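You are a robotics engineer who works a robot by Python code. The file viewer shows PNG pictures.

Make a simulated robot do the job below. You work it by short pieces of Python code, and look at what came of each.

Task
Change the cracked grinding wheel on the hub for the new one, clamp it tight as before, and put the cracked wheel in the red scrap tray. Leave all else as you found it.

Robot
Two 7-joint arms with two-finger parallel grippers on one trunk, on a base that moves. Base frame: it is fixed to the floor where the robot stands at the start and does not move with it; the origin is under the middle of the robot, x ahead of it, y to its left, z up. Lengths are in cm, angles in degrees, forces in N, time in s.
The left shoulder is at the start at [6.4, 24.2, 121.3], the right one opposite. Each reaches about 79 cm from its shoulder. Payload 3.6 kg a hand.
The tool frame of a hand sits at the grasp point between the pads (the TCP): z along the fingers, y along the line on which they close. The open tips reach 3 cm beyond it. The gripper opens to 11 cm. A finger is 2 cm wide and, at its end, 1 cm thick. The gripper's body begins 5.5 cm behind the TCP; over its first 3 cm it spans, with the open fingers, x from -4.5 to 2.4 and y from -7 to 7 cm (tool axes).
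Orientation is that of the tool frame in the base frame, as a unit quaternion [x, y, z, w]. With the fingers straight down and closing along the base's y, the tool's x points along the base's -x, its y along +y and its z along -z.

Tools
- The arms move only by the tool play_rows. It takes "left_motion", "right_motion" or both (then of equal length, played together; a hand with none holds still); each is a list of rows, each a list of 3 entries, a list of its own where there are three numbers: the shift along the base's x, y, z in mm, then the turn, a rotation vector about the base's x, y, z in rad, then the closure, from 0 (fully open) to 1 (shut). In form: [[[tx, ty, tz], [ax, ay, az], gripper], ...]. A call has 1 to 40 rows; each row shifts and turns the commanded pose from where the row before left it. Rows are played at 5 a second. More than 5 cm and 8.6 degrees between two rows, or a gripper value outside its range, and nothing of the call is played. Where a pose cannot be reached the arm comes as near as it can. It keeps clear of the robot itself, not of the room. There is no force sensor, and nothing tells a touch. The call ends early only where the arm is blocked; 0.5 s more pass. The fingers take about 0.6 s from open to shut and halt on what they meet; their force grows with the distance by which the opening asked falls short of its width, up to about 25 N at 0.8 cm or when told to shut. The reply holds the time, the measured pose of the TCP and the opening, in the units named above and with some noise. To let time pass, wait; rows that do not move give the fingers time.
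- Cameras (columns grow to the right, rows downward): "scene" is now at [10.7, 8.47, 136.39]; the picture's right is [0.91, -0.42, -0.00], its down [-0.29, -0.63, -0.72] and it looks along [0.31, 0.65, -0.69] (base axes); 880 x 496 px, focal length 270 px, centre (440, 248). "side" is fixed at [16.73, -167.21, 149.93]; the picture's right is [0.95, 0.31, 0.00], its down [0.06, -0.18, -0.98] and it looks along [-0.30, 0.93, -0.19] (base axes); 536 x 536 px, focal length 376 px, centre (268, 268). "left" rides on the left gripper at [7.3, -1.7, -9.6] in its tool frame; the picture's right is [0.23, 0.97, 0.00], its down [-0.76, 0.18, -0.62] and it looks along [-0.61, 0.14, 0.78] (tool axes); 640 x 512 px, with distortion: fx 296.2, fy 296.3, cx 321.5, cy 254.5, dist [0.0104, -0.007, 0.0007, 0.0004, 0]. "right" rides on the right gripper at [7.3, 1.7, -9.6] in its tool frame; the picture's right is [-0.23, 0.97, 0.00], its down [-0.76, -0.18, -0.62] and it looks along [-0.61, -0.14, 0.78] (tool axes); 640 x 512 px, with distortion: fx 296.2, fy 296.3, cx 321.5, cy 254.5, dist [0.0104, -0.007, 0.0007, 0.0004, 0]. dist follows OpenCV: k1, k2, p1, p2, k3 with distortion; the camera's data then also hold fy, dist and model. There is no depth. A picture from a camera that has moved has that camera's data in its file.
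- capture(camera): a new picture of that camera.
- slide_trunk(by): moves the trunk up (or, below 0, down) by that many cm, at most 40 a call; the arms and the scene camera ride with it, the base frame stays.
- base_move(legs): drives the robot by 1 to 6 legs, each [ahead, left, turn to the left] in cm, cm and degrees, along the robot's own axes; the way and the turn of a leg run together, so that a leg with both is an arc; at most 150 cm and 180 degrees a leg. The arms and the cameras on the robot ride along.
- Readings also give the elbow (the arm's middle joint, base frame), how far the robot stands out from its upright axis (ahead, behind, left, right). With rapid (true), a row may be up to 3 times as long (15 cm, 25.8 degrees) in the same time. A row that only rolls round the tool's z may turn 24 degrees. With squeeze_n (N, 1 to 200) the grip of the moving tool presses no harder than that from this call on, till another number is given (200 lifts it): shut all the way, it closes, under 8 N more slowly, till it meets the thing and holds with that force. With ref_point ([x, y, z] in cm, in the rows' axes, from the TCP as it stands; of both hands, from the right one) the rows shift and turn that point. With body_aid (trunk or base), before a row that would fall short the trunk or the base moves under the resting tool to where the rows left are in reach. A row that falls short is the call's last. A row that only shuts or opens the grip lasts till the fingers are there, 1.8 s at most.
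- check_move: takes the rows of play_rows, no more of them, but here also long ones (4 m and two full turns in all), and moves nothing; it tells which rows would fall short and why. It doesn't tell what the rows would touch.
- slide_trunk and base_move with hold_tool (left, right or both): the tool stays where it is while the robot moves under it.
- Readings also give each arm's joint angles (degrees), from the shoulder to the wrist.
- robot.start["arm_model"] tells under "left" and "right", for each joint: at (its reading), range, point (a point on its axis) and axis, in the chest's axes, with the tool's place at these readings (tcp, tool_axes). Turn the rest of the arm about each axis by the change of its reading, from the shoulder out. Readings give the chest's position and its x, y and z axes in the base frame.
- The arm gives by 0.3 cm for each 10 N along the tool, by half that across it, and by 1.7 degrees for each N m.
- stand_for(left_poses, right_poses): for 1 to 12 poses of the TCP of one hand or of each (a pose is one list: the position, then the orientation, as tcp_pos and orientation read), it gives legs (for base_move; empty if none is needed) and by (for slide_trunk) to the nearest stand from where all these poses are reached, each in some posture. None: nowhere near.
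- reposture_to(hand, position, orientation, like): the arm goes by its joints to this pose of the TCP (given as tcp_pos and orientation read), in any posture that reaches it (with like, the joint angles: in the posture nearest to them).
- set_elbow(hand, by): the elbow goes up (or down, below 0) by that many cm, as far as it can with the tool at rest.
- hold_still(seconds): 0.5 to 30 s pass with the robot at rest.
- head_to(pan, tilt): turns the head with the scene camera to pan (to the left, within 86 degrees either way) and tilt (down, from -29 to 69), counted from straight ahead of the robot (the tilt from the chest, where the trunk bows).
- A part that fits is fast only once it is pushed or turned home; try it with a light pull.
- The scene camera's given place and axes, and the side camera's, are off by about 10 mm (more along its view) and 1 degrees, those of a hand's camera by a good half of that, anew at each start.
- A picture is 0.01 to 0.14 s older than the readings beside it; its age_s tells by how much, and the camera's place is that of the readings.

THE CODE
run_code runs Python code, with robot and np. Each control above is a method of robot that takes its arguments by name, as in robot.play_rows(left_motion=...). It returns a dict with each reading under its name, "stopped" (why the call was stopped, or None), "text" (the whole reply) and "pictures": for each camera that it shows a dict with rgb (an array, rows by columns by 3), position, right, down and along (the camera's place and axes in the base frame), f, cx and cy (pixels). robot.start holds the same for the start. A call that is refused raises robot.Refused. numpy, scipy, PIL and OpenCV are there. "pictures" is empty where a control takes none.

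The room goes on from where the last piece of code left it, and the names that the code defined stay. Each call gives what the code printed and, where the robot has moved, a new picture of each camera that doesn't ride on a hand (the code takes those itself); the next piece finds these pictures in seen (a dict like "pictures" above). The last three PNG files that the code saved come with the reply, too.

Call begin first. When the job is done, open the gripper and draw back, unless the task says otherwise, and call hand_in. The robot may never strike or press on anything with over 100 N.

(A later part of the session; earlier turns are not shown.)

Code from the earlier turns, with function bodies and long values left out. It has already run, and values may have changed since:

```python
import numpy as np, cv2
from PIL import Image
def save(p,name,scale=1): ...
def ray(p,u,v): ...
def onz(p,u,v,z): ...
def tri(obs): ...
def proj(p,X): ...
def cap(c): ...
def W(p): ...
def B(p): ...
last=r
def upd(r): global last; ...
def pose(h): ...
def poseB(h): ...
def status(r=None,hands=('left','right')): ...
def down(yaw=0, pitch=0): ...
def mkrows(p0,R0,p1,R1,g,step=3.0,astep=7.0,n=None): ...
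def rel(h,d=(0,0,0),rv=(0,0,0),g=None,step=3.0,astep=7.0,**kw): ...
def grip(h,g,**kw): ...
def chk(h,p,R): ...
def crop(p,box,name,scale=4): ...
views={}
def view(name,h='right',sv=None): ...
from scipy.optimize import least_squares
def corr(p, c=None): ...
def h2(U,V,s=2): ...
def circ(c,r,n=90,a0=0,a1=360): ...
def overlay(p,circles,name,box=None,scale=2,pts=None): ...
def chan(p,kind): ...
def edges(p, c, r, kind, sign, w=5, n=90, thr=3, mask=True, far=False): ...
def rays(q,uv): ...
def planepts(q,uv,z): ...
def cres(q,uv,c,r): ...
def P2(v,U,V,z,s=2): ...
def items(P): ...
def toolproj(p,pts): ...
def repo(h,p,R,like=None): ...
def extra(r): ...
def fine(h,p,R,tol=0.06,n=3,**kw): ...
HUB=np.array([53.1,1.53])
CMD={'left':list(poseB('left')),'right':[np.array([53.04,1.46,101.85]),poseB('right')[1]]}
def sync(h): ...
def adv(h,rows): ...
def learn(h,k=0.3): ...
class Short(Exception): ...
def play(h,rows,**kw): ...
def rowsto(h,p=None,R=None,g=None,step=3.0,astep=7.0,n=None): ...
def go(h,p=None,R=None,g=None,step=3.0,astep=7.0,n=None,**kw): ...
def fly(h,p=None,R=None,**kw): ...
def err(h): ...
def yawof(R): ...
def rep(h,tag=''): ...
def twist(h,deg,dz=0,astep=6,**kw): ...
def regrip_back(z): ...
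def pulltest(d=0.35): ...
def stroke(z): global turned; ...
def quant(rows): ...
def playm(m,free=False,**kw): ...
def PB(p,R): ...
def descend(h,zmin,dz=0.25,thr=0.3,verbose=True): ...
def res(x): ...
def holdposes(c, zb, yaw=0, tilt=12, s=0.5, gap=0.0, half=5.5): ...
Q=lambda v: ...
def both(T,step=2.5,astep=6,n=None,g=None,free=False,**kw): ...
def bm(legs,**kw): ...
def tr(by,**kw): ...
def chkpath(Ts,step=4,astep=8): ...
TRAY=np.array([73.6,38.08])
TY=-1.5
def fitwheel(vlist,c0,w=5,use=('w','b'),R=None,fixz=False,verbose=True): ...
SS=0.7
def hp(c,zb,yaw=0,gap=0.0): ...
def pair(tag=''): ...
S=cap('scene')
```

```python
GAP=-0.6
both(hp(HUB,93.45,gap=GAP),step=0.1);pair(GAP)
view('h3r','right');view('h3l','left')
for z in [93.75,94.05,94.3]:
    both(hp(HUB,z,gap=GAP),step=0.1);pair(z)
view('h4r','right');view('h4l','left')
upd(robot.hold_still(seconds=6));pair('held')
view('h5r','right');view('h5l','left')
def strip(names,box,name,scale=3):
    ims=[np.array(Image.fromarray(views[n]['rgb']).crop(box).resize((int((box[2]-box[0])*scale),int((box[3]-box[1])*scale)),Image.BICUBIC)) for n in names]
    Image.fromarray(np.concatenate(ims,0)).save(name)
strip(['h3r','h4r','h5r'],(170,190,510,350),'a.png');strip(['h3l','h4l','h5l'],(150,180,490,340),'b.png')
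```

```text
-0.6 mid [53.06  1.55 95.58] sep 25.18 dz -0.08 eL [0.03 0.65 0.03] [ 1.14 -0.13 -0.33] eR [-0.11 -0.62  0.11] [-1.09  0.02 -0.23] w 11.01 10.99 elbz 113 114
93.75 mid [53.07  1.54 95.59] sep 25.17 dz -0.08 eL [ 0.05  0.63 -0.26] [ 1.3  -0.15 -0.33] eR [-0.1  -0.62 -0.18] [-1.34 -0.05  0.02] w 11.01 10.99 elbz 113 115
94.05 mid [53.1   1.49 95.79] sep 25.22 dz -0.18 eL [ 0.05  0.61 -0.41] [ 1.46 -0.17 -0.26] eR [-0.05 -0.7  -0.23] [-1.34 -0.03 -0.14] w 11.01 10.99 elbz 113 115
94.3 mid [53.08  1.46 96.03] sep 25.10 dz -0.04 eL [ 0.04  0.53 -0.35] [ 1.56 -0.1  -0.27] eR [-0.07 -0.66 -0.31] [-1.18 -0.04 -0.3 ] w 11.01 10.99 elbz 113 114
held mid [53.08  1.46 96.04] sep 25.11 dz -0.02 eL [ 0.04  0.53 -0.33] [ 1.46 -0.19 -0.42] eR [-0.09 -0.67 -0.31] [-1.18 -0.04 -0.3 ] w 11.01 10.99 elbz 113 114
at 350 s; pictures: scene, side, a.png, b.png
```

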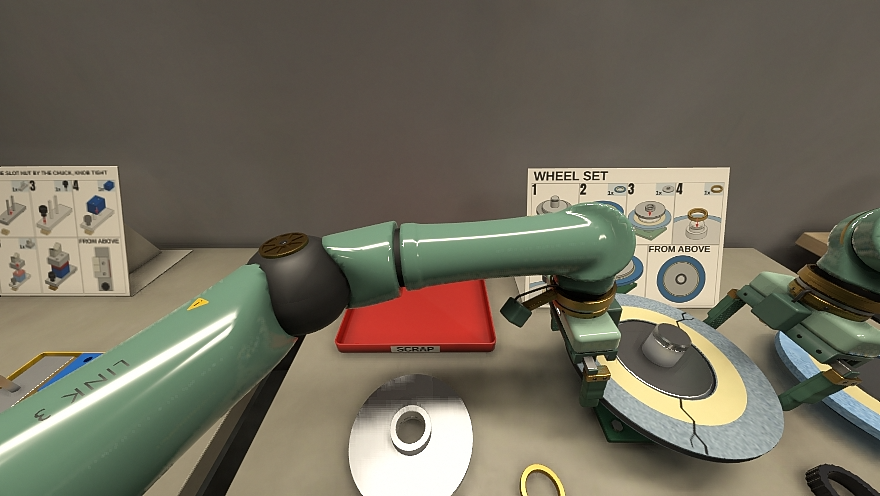

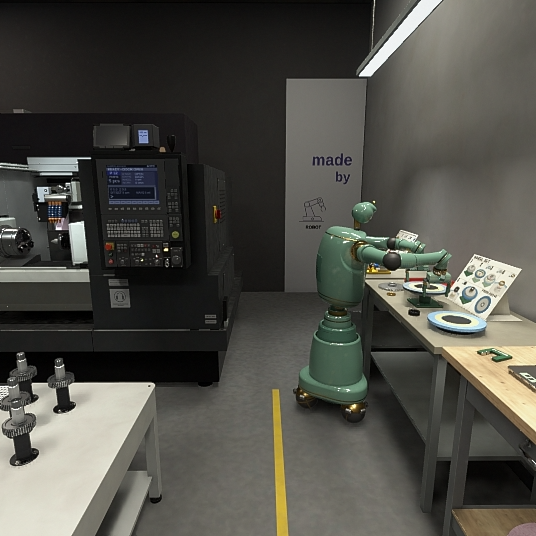

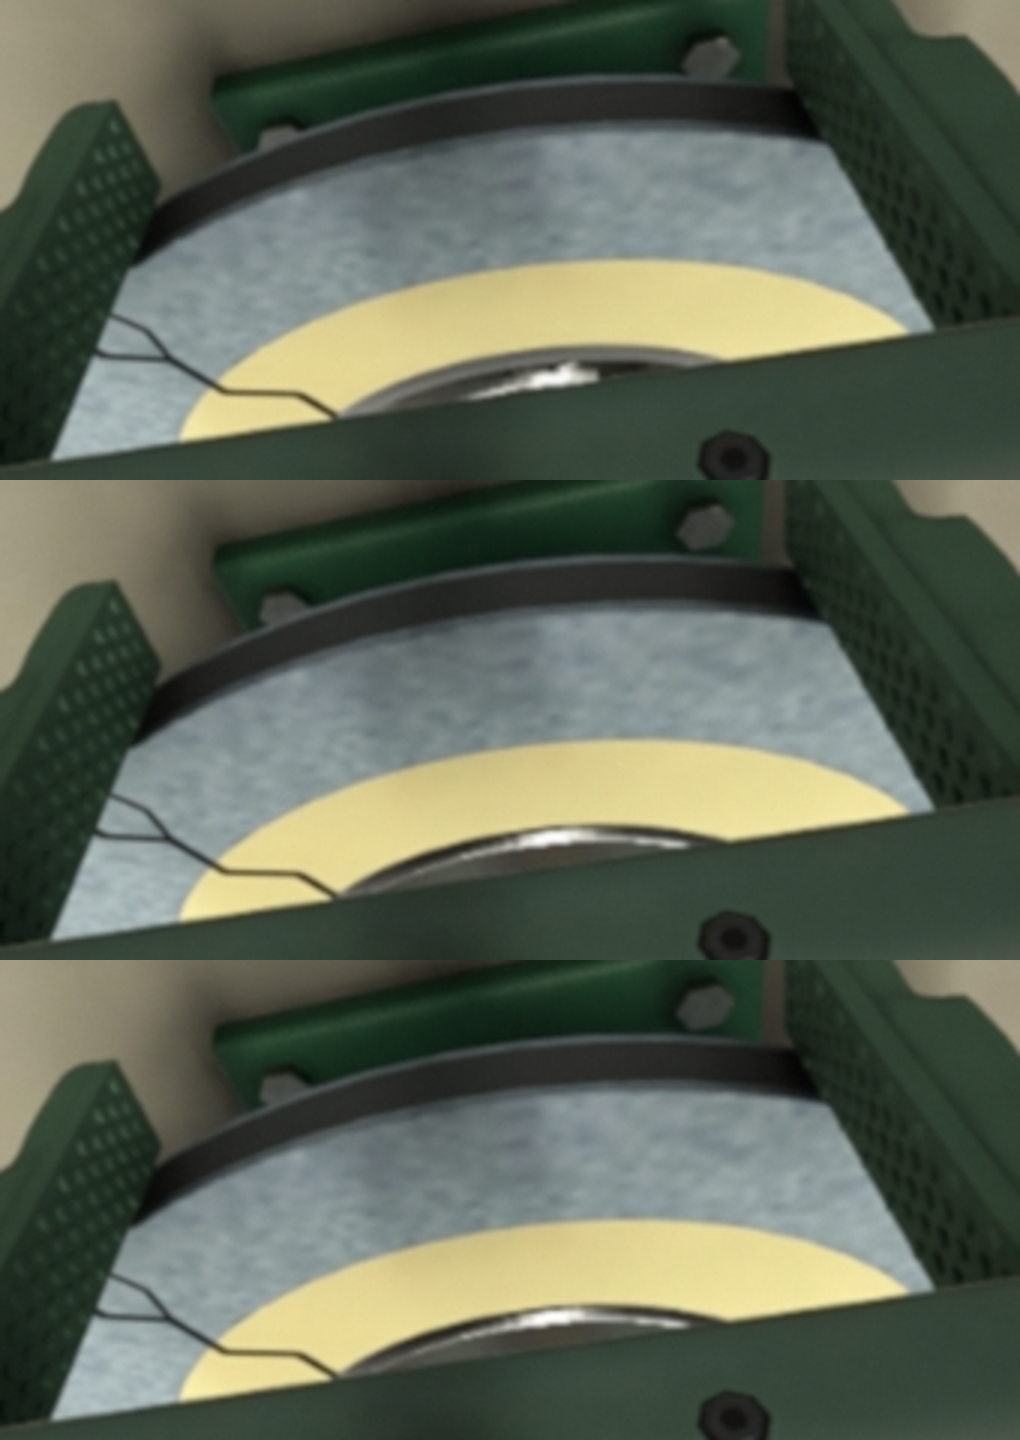

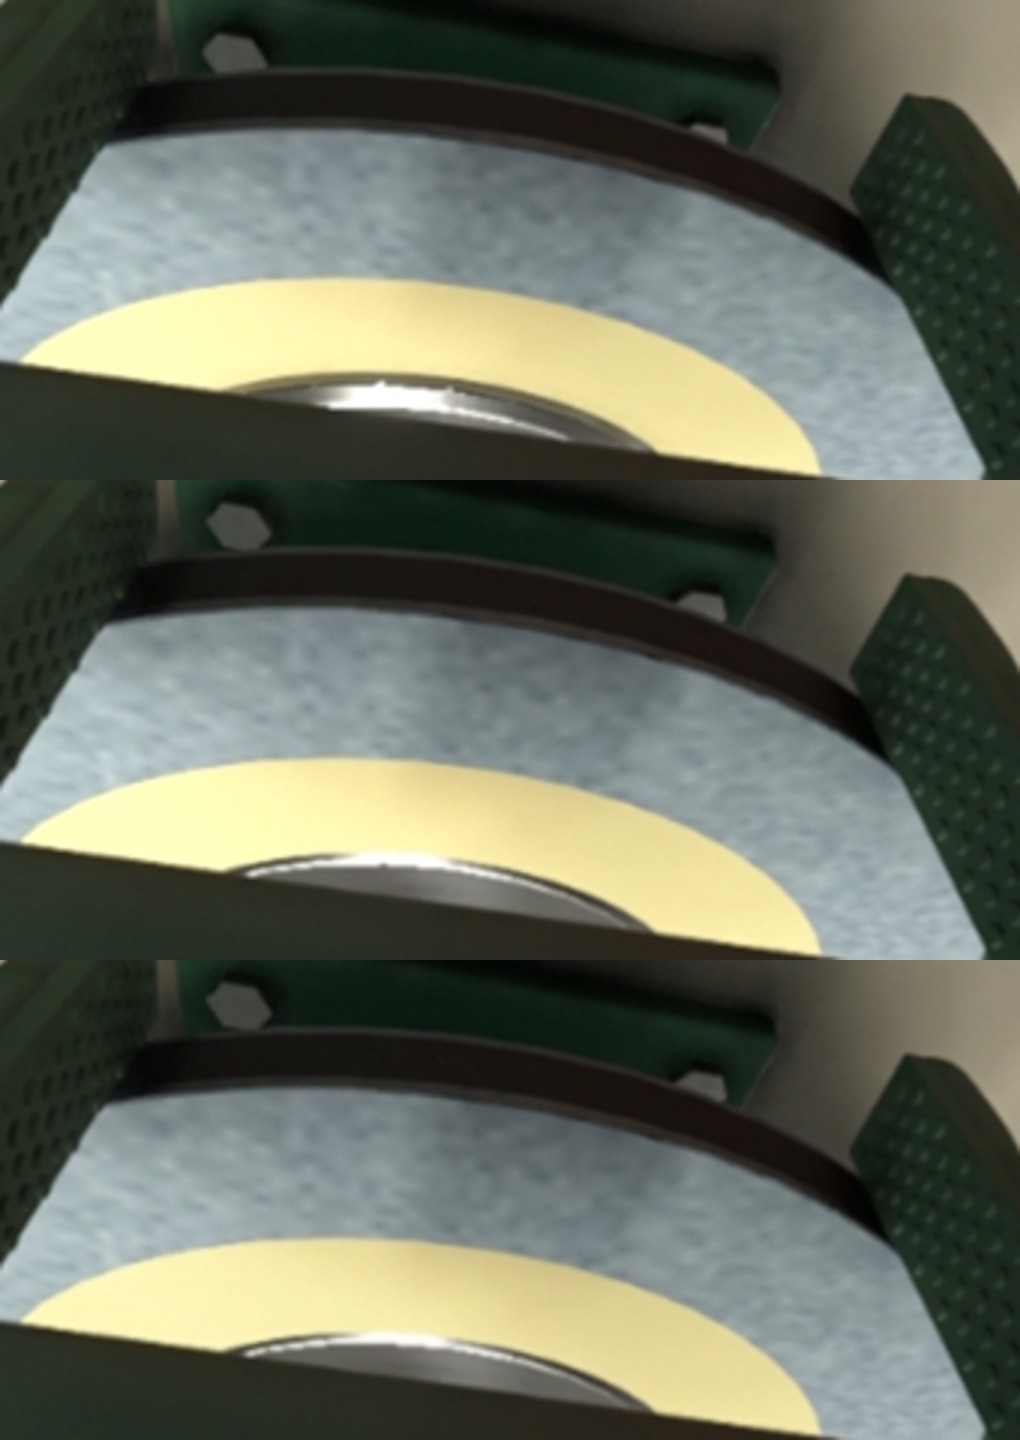

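```python
def guard():
    el,al=err('left');er,ar=err('right')
    v=CMD['left'][0]-CMD['right'][0];v/=np.linalg.norm(v)
    sq=(el-er)@v
    if sq<0.7 or sq>1.8: raise Exception('squeeze off: %.2f'%sq)
for z in [95,96,98,100.5,102.5]:
    both(hp(HUB,z,gap=GAP),step=0.25 if z<97 else 0.5);pair(z);guard()
view('h6r','right');view('h6l','left')
strip(['h3r','h6r'],(170,190,510,350),'a.png');strip(['h3l','h6l'],(150,180,490,340),'b.png');status()
```

```text
95 mid [53.17  1.39 96.74] sep 25.16 dz -0.27 eL [ 0.1   0.49 -0.45] [ 1.64 -0.04 -0.34] eR [ 0.04 -0.76 -0.18] [-1.31  0.14 -0.28] w 11.01 10.99 elbz 114 115
96 mid [53.18  1.38 97.71] sep 25.02 dz -0.04 eL [ 0.16  0.39 -0.37] [ 1.23 -0.04 -0.18] eR [ 0.01 -0.71 -0.33] [-1.43 -0.1  -0.15] w 11.01 10.99 elbz 114 115
98 mid [53.05  1.38 99.72] sep 25.24 dz -0.35 eL [ 0.04  0.51 -0.51] [ 1.2  -0.22 -0.32] eR [-0.14 -0.82 -0.16] [-1.34 -0.02 -0.23] w 11.01 10.99 elbz 116 116
100.5 mid [ 53.18   1.42 102.3 ] sep 25.15 dz -0.06 eL [ 0.12  0.51 -0.29] [ 1.2  -0.22 -0.32] eR [ 0.04 -0.73 -0.23] [-1.34 -0.02 -0.23] w 11.01 10.99 elbz 117 116
102.5 mid [ 53.22   1.41 104.24] sep 25.10 dz 0.03 eL [ 0.18  0.47 -0.3 ] [ 1.3  -0.18 -0.58] eR [ 0.05 -0.71 -0.33] [-1.34 -0.01 -0.39] w 11.01 10.99 elbz 118 116
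left B [ 53.29  13.96 104.25] x [ 0.01  0.98 -0.19] y [ 1.   -0.01  0.  ] z [ 0.   -0.19 -0.98] w 11.01 J [107.6, -15.7, -81.0, 67.1, 128.6, -107.1, 27.5] elb [ 47.04  45.34 118.11]
right B [ 53.16 -11.15 104.22] x [-0.01 -0.98 -0.19] y [-1.    0.01  0.  ] z [ 0.    0.19 -0.98] w 10.99 J [119.3, 80.5, -95.1, 100.9, 147.6, -121.9, -25.1] elb [ 25.74 -21.62 116.33]
t 358.4 stopped None chest [ 16.37  32.64 114.54]
at 358 s; pictures: scene, side, a.png, b.png
```

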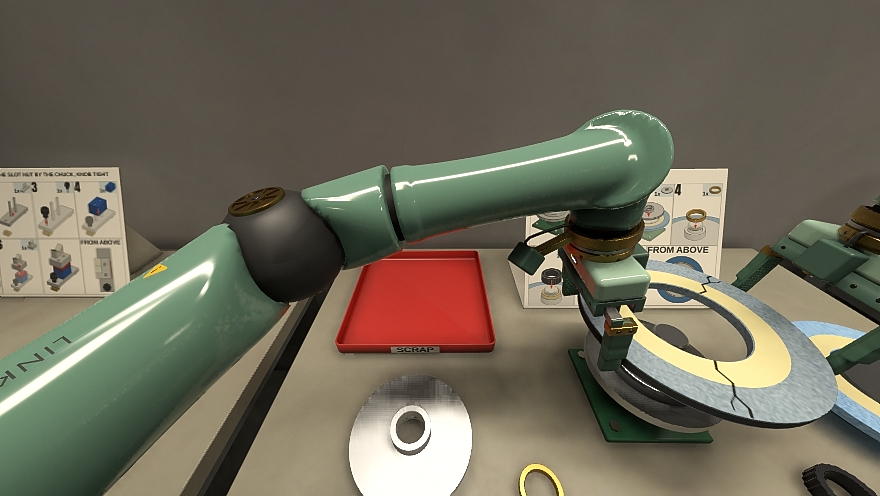

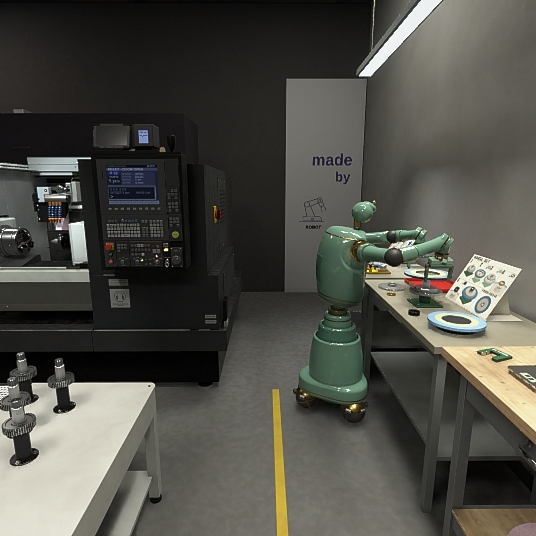

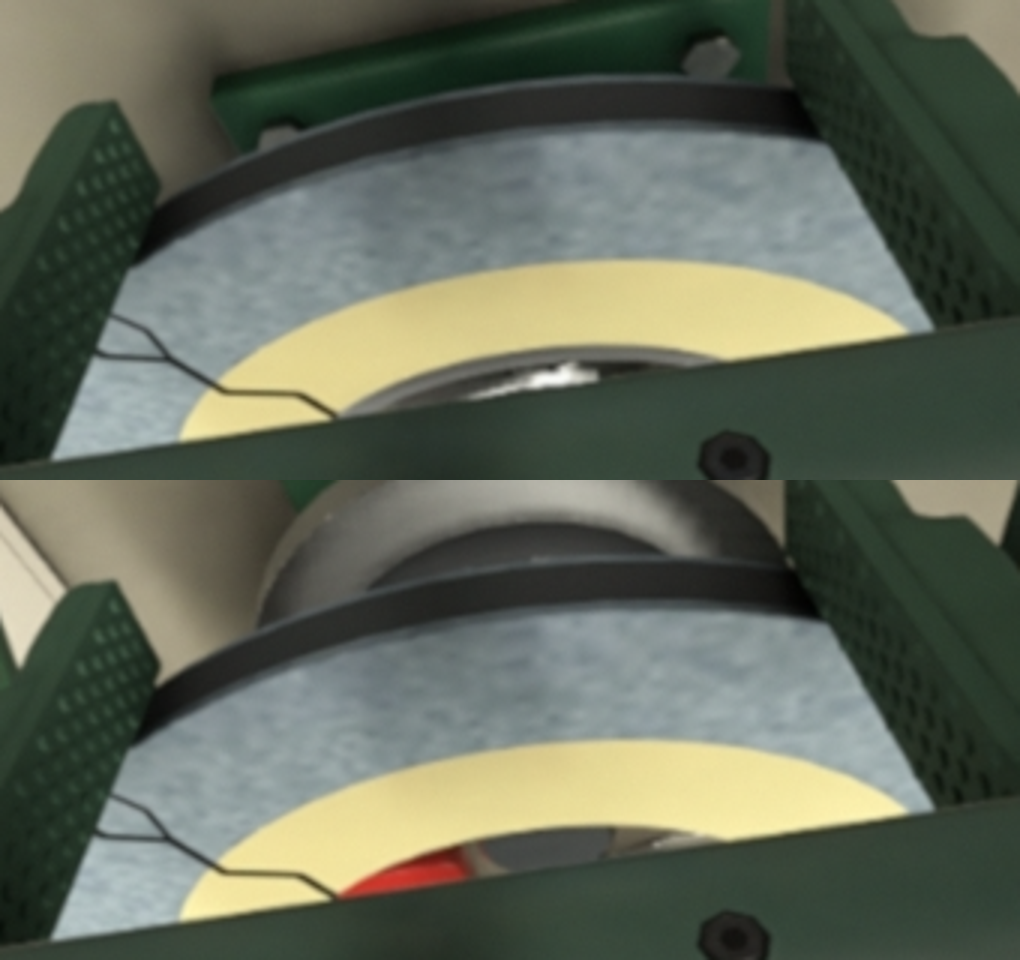

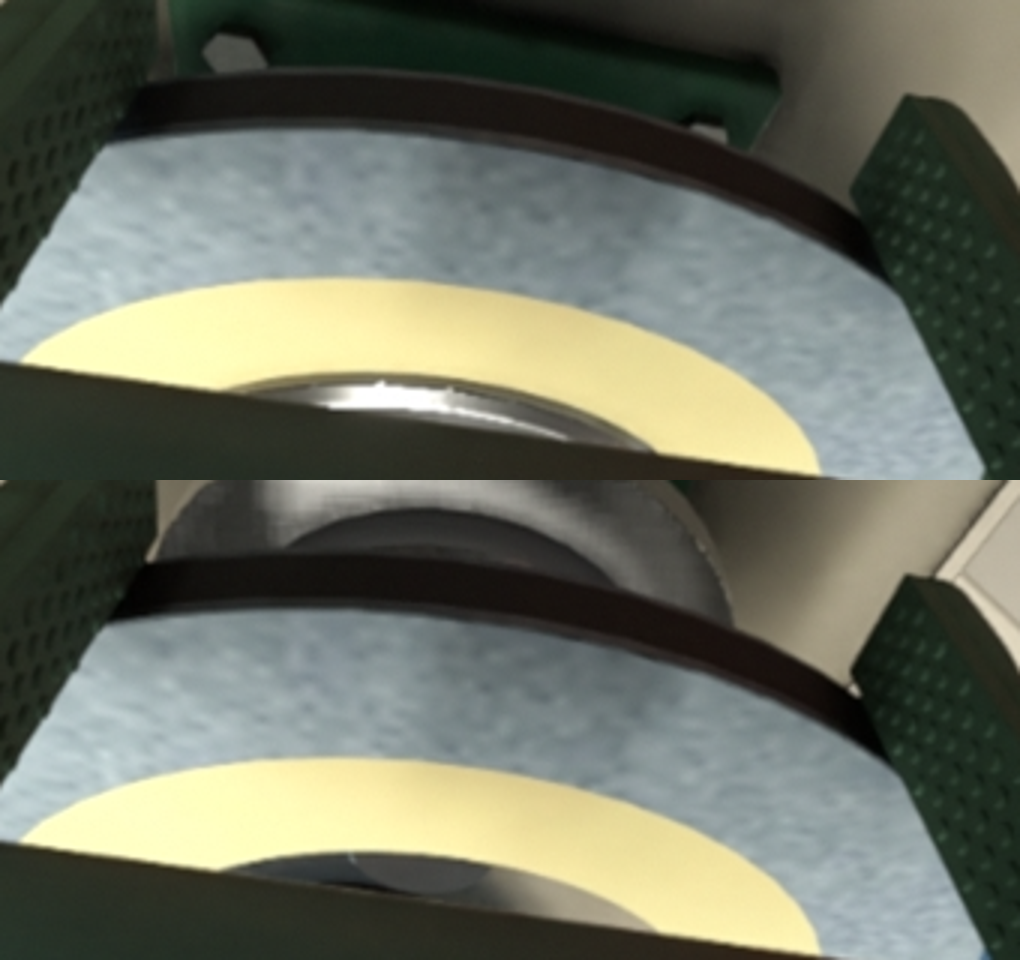

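```python
path=[hp([53.1,6],102.5,0,GAP),hp([53.1,15],102.5,0,GAP),hp([54.5,26],102.5,0,GAP),hp([59,38],101,0,GAP),hp([67,38.1],97,-1,GAP),hp(TRAY,93,TY,GAP),hp(TRAY,89.5,TY,GAP)]
chkpath(path+[hp(TRAY,86.3,TY,GAP)],step=2.5)
for T in path:
    both(T,step=0.8);pair();guard()
view('h7r','right',sv='a.png');view('h7l','left',sv='b.png');status()
S=cap('scene');crop(S,(290,140,590,380),'c.png',4)
```

```text
[2, 6, 11, 17, 21, 25, 27, 29] every row is in reach
 mid [ 53.22   5.82 104.28] sep 25.25 dz -0.14 eL [ 0.25  0.49 -0.35] [ 1.36 -0.23 -0.16] eR [-0.01 -0.85 -0.21] [-1.43 -0.08 -0.31] w 11.01 10.99 elbz 118 117
 mid [ 53.21  14.82 104.38] sep 25.03 dz -0.08 eL [ 0.09  0.37 -0.22] [ 1.37 -0.21 -0.  ] eR [ 0.14 -0.73 -0.14] [-1.5  -0.04  0.18] w 11.01 10.99 elbz 118 119
 mid [ 54.62  25.87 104.31] sep 25.10 dz -0.24 eL [ 0.11  0.47 -0.37] [ 1.23 -0.02  0.07] eR [ 0.13 -0.72 -0.13] [-1.5  -0.05  0.27] w 11.01 11.0 elbz 117 121
 mid [ 59.22  38.01 102.72] sep 25.03 dz 0.07 eL [ 0.22  0.56 -0.3 ] [ 1.23 -0.02  0.07] eR [ 0.22 -0.55 -0.37] [-1.47  0.11  0.29] w 11.01 11.0 elbz 114 121
 mid [67.16 38.01 98.65] sep 25.02 dz -0.20 eL [ 0.12  0.47 -0.51] [ 1.23 -0.13  0.12] eR [ 0.2  -0.65 -0.31] [-1.32  0.21  0.19] w 11.01 10.99 elbz 112 118
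 mid [73.67 38.02 94.7 ] sep 25.05 dz -0.11 eL [ 0.04  0.52 -0.41] [1.35 0.04 0.15] eR [ 0.1  -0.62 -0.3 ] [-1.31  0.25  0.39] w 11.01 10.99 elbz 110 114
 mid [73.78 38.08 91.13] sep 25.24 dz -0.05 eL [ 0.19  0.67 -0.45] [ 1.41 -0.05  0.16] eR [ 0.16 -0.65 -0.4 ] [-1.31  0.25  0.39] w 11.01 10.99 elbz 109 113
left B [74.09 50.67 91.12] x [ 0.02  0.98 -0.18] y [ 1.   -0.02  0.  ] z [-0.   -0.18 -0.98] w 11.01 J [87.6, 22.2, -70.6, 54.4, 115.9, -108.5, -26.8] elb [ 48.07  65.9  108.82]
right B [73.38 25.45 91.17] x [-0.02 -0.98 -0.19] y [-1.    0.02  0.  ] z [ 0.    0.19 -0.98] w 10.99 J [97.8, 9.6, -94.3, 49.1, 127.0, -92.9, -22.8] elb [ 49.21   6.4  112.57]
t 378.1 stopped None chest [ 16.35  32.72 114.76]
at 378 s; pictures: scene, side, a.png, b.png, c.png
```

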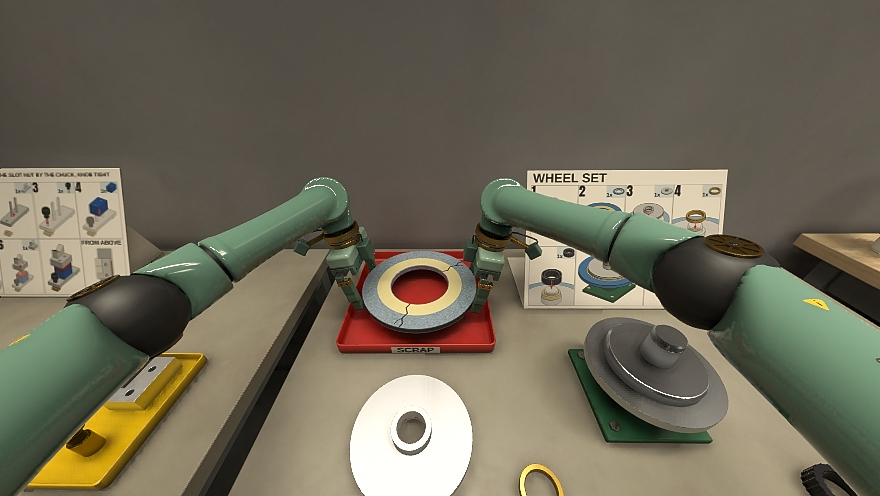

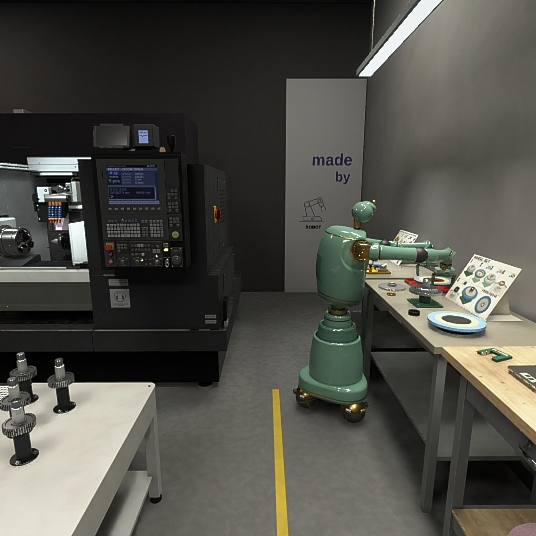

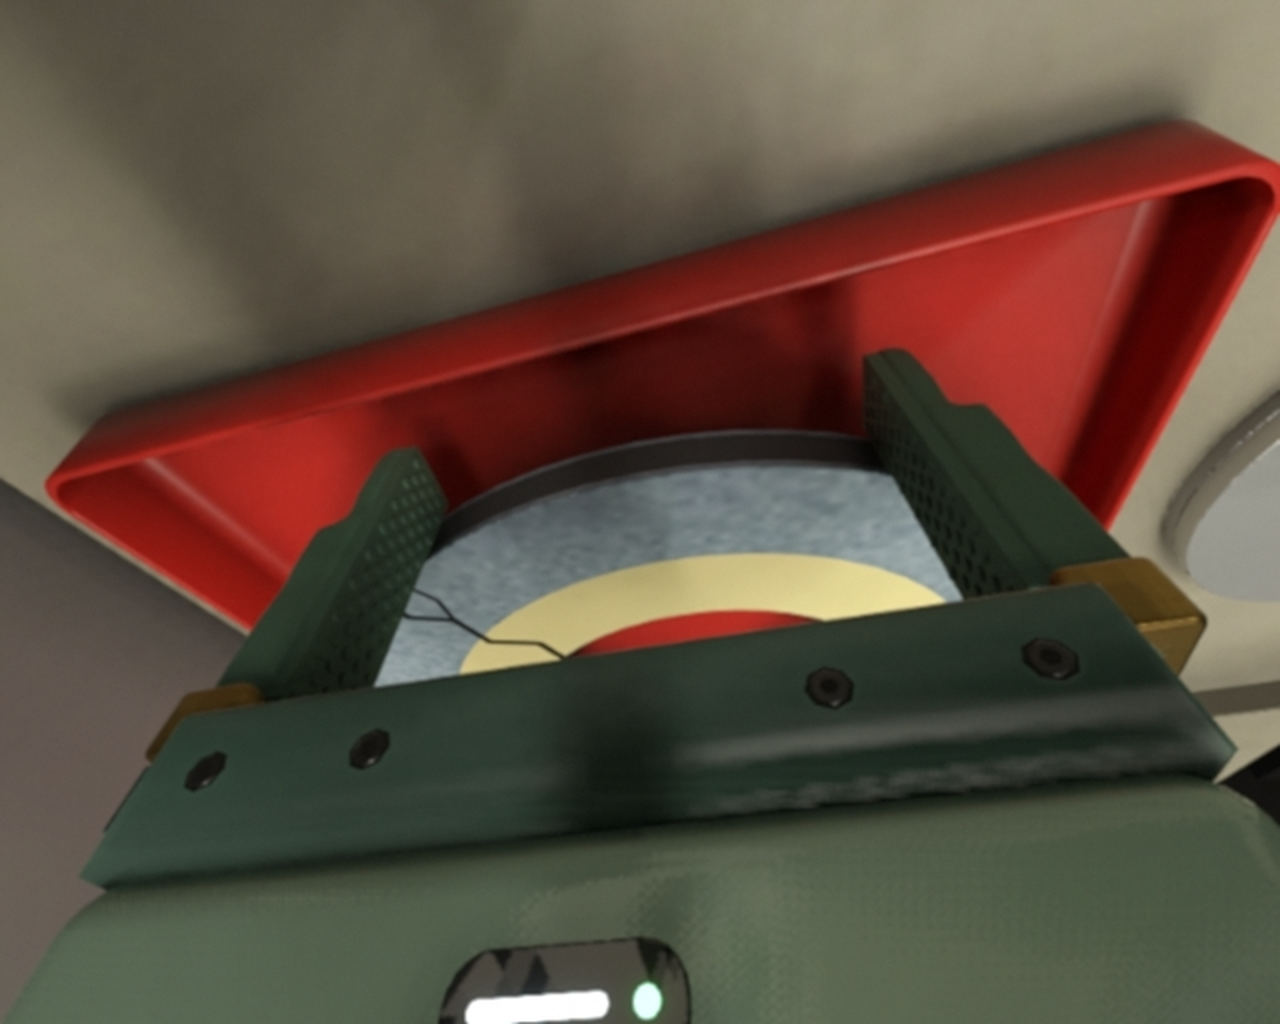

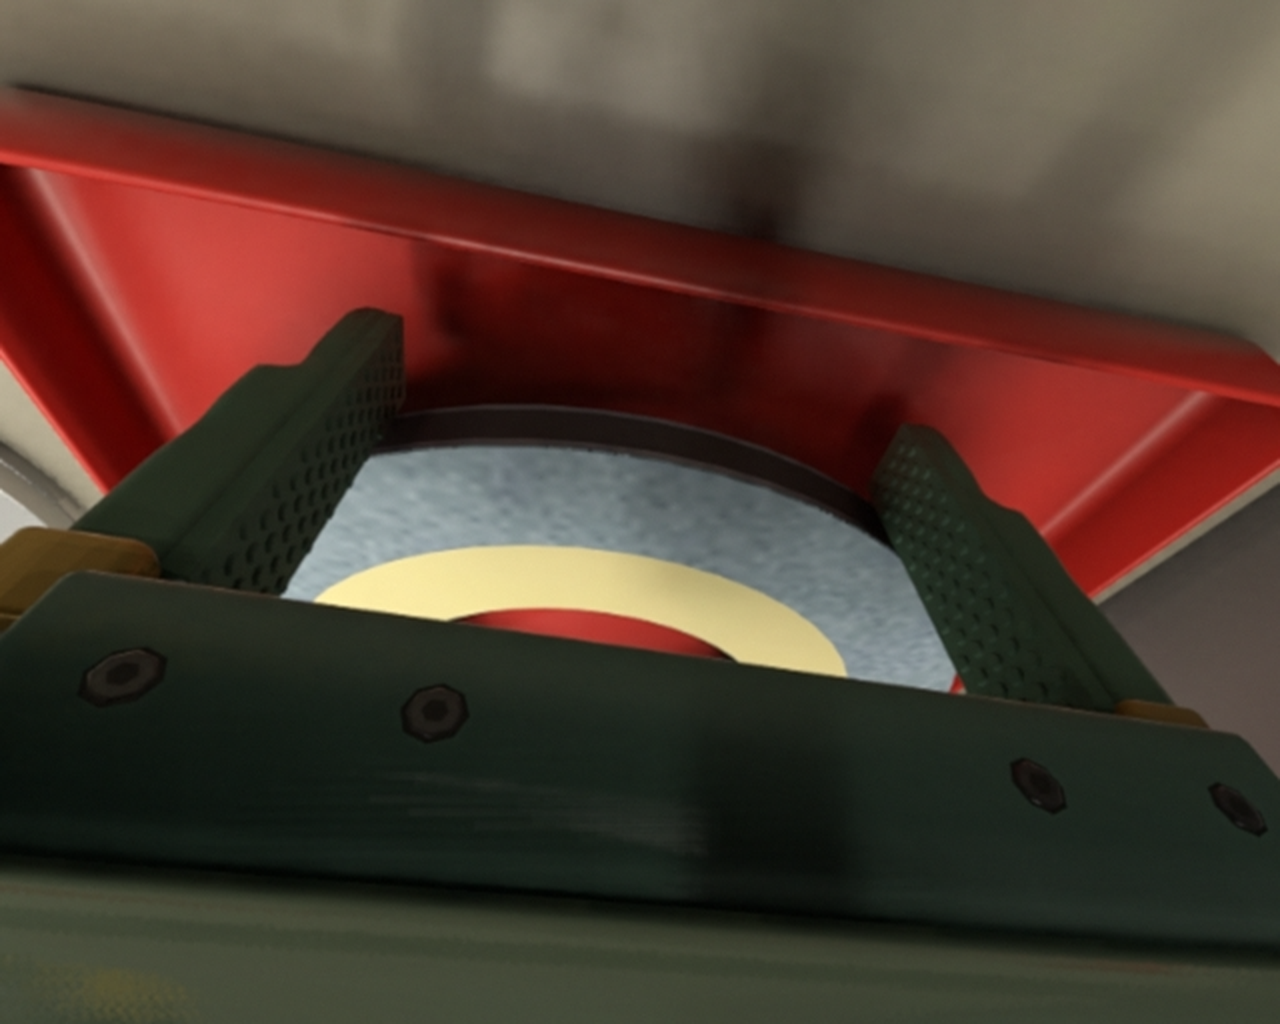

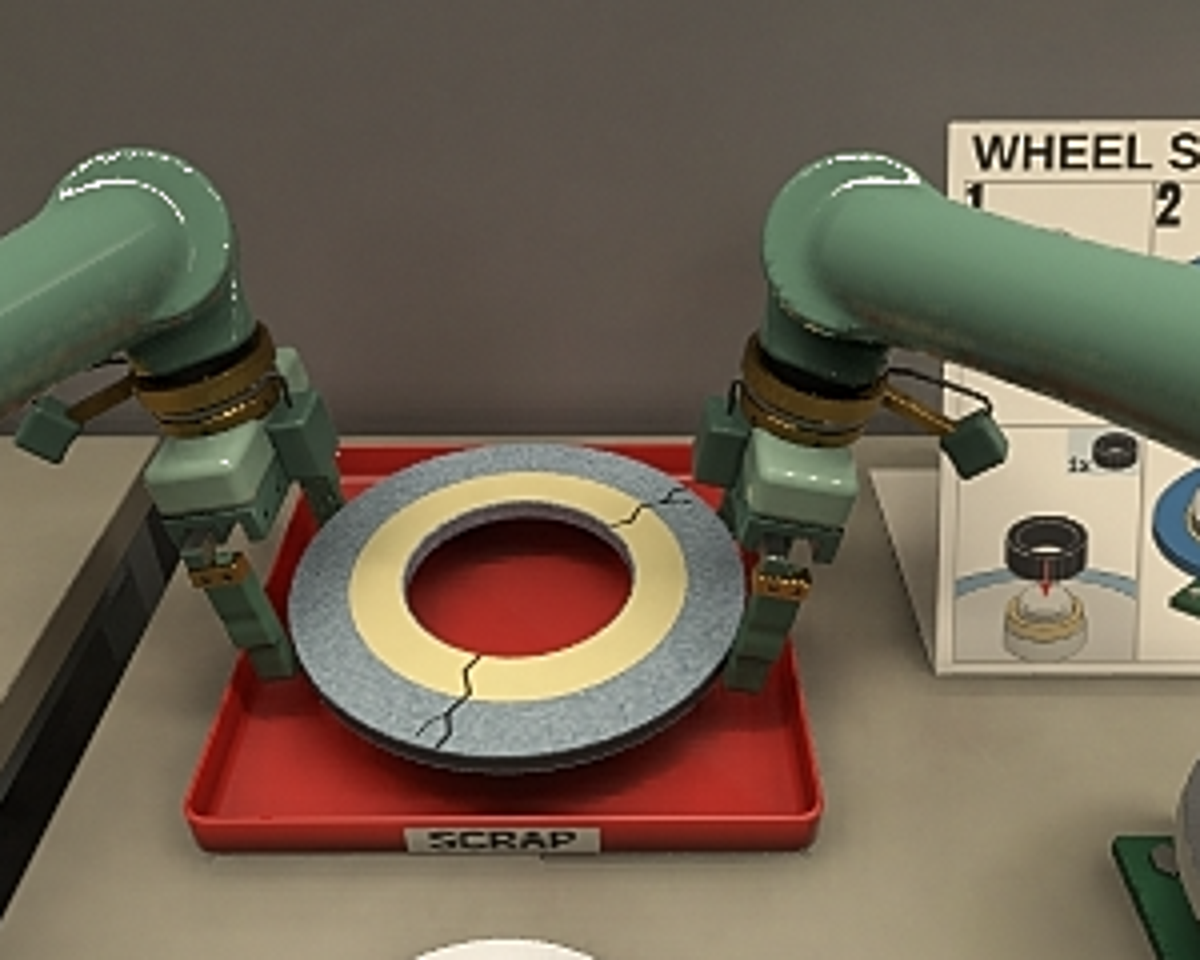

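```python
for z in [88,87.2,86.9,86.7,86.5]:
    both(hp(TRAY,z,TY,GAP),step=0.3);pair(z)
    if err('left')[0][2]>-0.1 and err('right')[0][2]>-0.1: break
ZT=z
view('h8r','right');view('h8l','left')
strip(['h8r','h8l'],(150,150,510,350),'a.png')
```

```text
88 mid [73.69 38.04 89.73] sep 25.13 dz 0.07 eL [ 0.01  0.57 -0.29] [1.04 0.09 0.05] eR [ 0.17 -0.65 -0.36] [-1.15  0.24  0.22] w 11.01 10.99 elbz 108 112
87.2 mid [73.63 38.12 88.91] sep 25.19 dz 0.04 eL [ 0.03  0.69 -0.33] [ 0.96  0.18 -0.03] eR [ 0.03 -0.59 -0.37] [-1.15  0.25  0.06] w 11.01 10.99 elbz 108 112
86.9 mid [73.71 38.08 88.64] sep 25.05 dz -0.26 eL [ 0.05  0.58 -0.45] [ 0.87  0.11 -0.02] eR [ 0.18 -0.56 -0.19] [-1.15  0.24  0.22] w 11.01 10.99 elbz 107 111
86.7 mid [73.74 38.04 88.5 ] sep 25.27 dz -0.08 eL [ 0.04  0.64 -0.3 ] [0.94 0.02 0.06] eR [ 0.23 -0.72 -0.22] [-1.15  0.24  0.22] w 11.01 10.99 elbz 107 111
86.5 mid [73.72 38.03 88.49] sep 25.27 dz -0.06 eL [ 0.03  0.64 -0.1 ] [ 1.   -0.06  0.16] eR [ 0.22 -0.73 -0.04] [-1.08  0.14  0.21] w 11.01 10.99 elbz 107 111
at 384 s; pictures: scene, side, a.png
```

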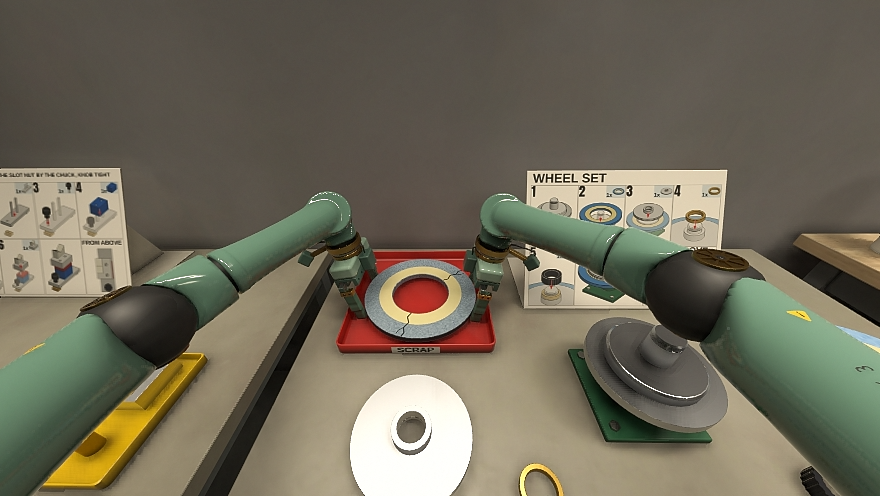

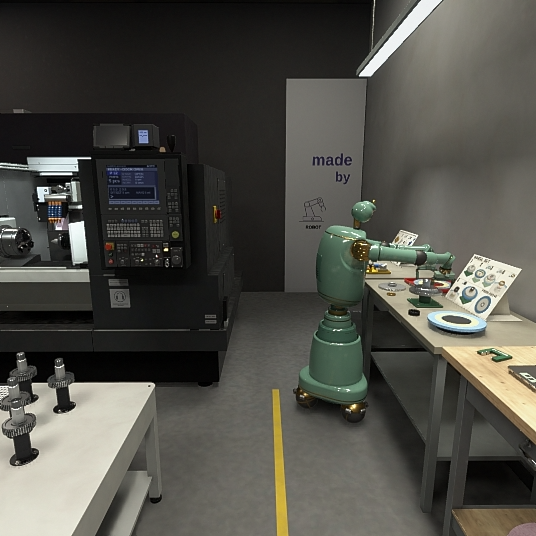

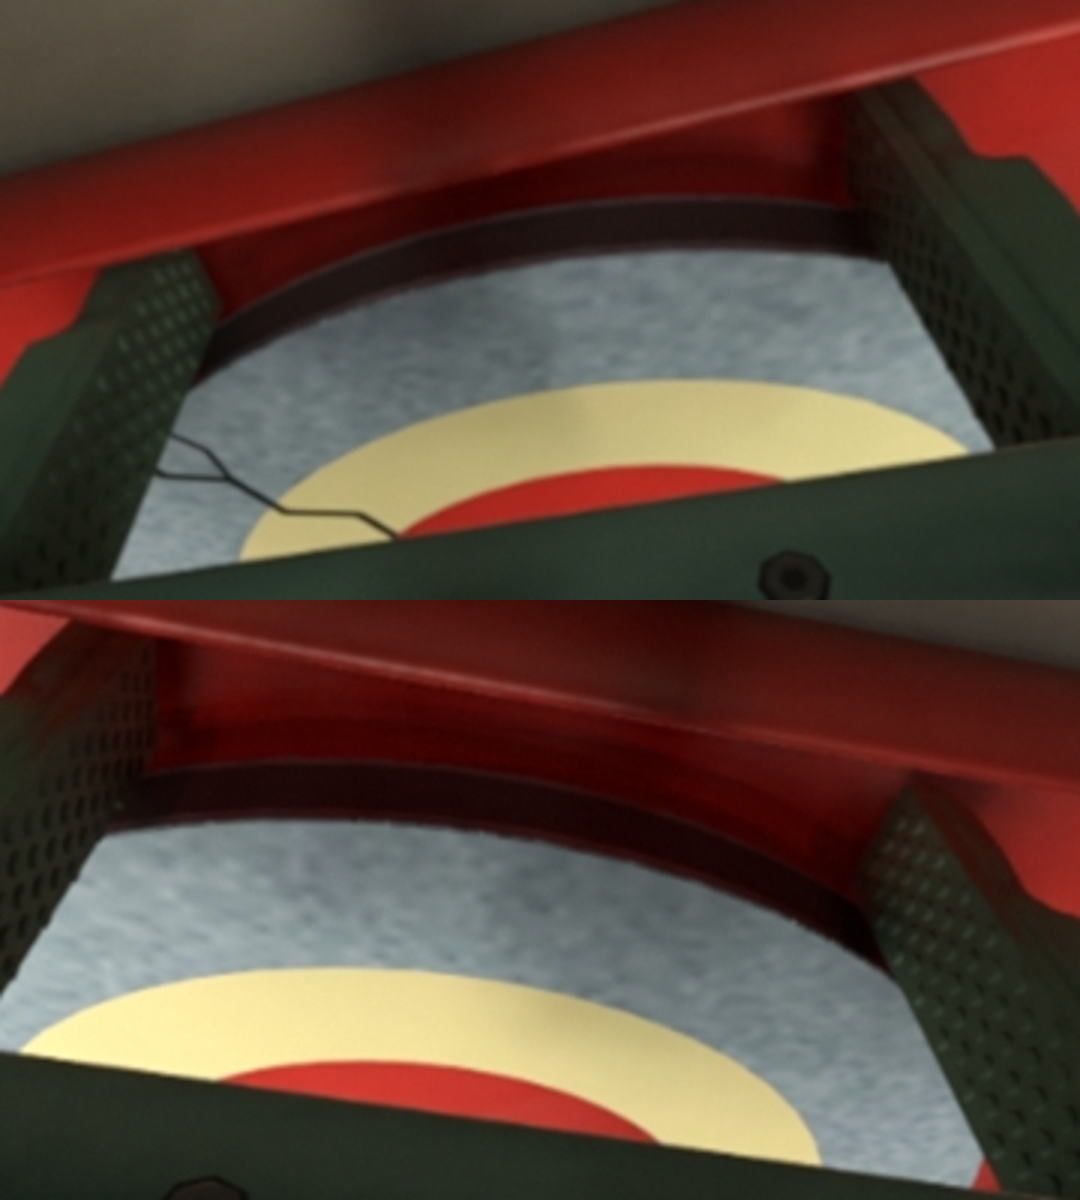

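```python
for g in [-0.4,-0.25,-0.15,-0.05,0.05,0.15,0.25,0.35]:
    both(hp(TRAY,86.5,TY,g),step=0.03);pair(g)
    views['tmp']=cap('left');views['tmp']['hand']='left'
    try: fitwheel(['tmp'],[73.7,38.05,87.2],w=12,use=('b',))
    except Exception as e: print(e)
view('h9r','right');view('h9l','left')
strip(['h9r','h9l'],(150,150,510,350),'a.png')
S=cap('scene');crop(S,(290,140,590,380),'c.png',4)
```

```text
-0.4 mid [73.71 38.03 88.48] sep 25.30 dz -0.07 eL [ 0.02  0.45 -0.11] [ 0.77  0.04 -0.01] eR [ 0.2  -0.54 -0.04] [-0.92  0.12  0.21] w 11.01 10.99 elbz 107 111
['tmp'] [73.87 37.81 87.51] rms 0.25 40
-0.25 mid [73.7  38.03 88.48] sep 25.32 dz -0.07 eL [ 0.    0.31 -0.11] [ 0.42 -0.07 -0.07] eR [ 0.19 -0.4  -0.04] [-0.76  0.11  0.05] w 11.01 10.99 elbz 107 111
['tmp'] [73.91 37.78 87.62] rms 0.21 40
-0.15 mid [73.73 38.02 88.49] sep 25.29 dz -0.06 eL [ 0.07  0.18 -0.1 ] [ 0.43 -0.06 -0.  ] eR [ 0.19 -0.3  -0.04] [-0.51  0.13  0.21] w 11.01 10.99 elbz 107 111
['tmp'] [73.9  37.78 87.63] rms 0.21 40
-0.05 mid [73.69 38.04 88.51] sep 25.34 dz 0.05 eL [ 0.07  0.12 -0.02] [ 0.36  0.03 -0.01] eR [ 0.12 -0.21 -0.07] [-0.37 -0.07  0.29] w 11.01 10.99 elbz 107 111
['tmp'] [73.8  37.94 87.48] rms 0.13 42
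0.05 mid [73.72 38.03 88.53] sep 25.42 dz 0.06 eL [0.06 0.05 0.  ] [ 0.46  0.1  -0.02] eR [ 0.17 -0.15 -0.06] [-0.35  0.09  0.3 ] w 11.01 10.99 elbz 107 111
['tmp'] [73.83 37.81 86.6 ] rms 0.18 49
0.15 mid [73.72 38.03 88.52] sep 25.43 dz 0.04 eL [ 0.05 -0.03 -0.02] [ 0.07 -0.17 -0.06] eR [ 0.19 -0.07 -0.06] [-0.25  0.15  0.4 ] w 11.01 10.99 elbz 107 111
['tmp'] [73.73 37.66 86.51] rms 0.25 50
0.25 mid [73.63 38.12 88.55] sep 25.65 dz 0.04 eL [-0.11  0.06  0.01] [-0.13  0.09 -0.25] eR [ 0.16  0.02 -0.03] [0.07 0.11 0.24] w 11.01 10.99 elbz 107 111
['tmp'] [73.81 37.71 86.52] rms 0.26 50
0.35 mid [73.59 38.01 88.58] sep 25.89 dz -0.06 eL [-0.14 -0.02 -0.01] [-0.05 -0.01 -0.33] eR [ 0.12 -0.1   0.05] [0.07 0.11 0.24] w 11.0 10.99 elbz 107 111
['tmp'] [73.84 37.68 86.5 ] rms 0.23 49
at 394 s; pictures: scene, side, a.png, c.png
```

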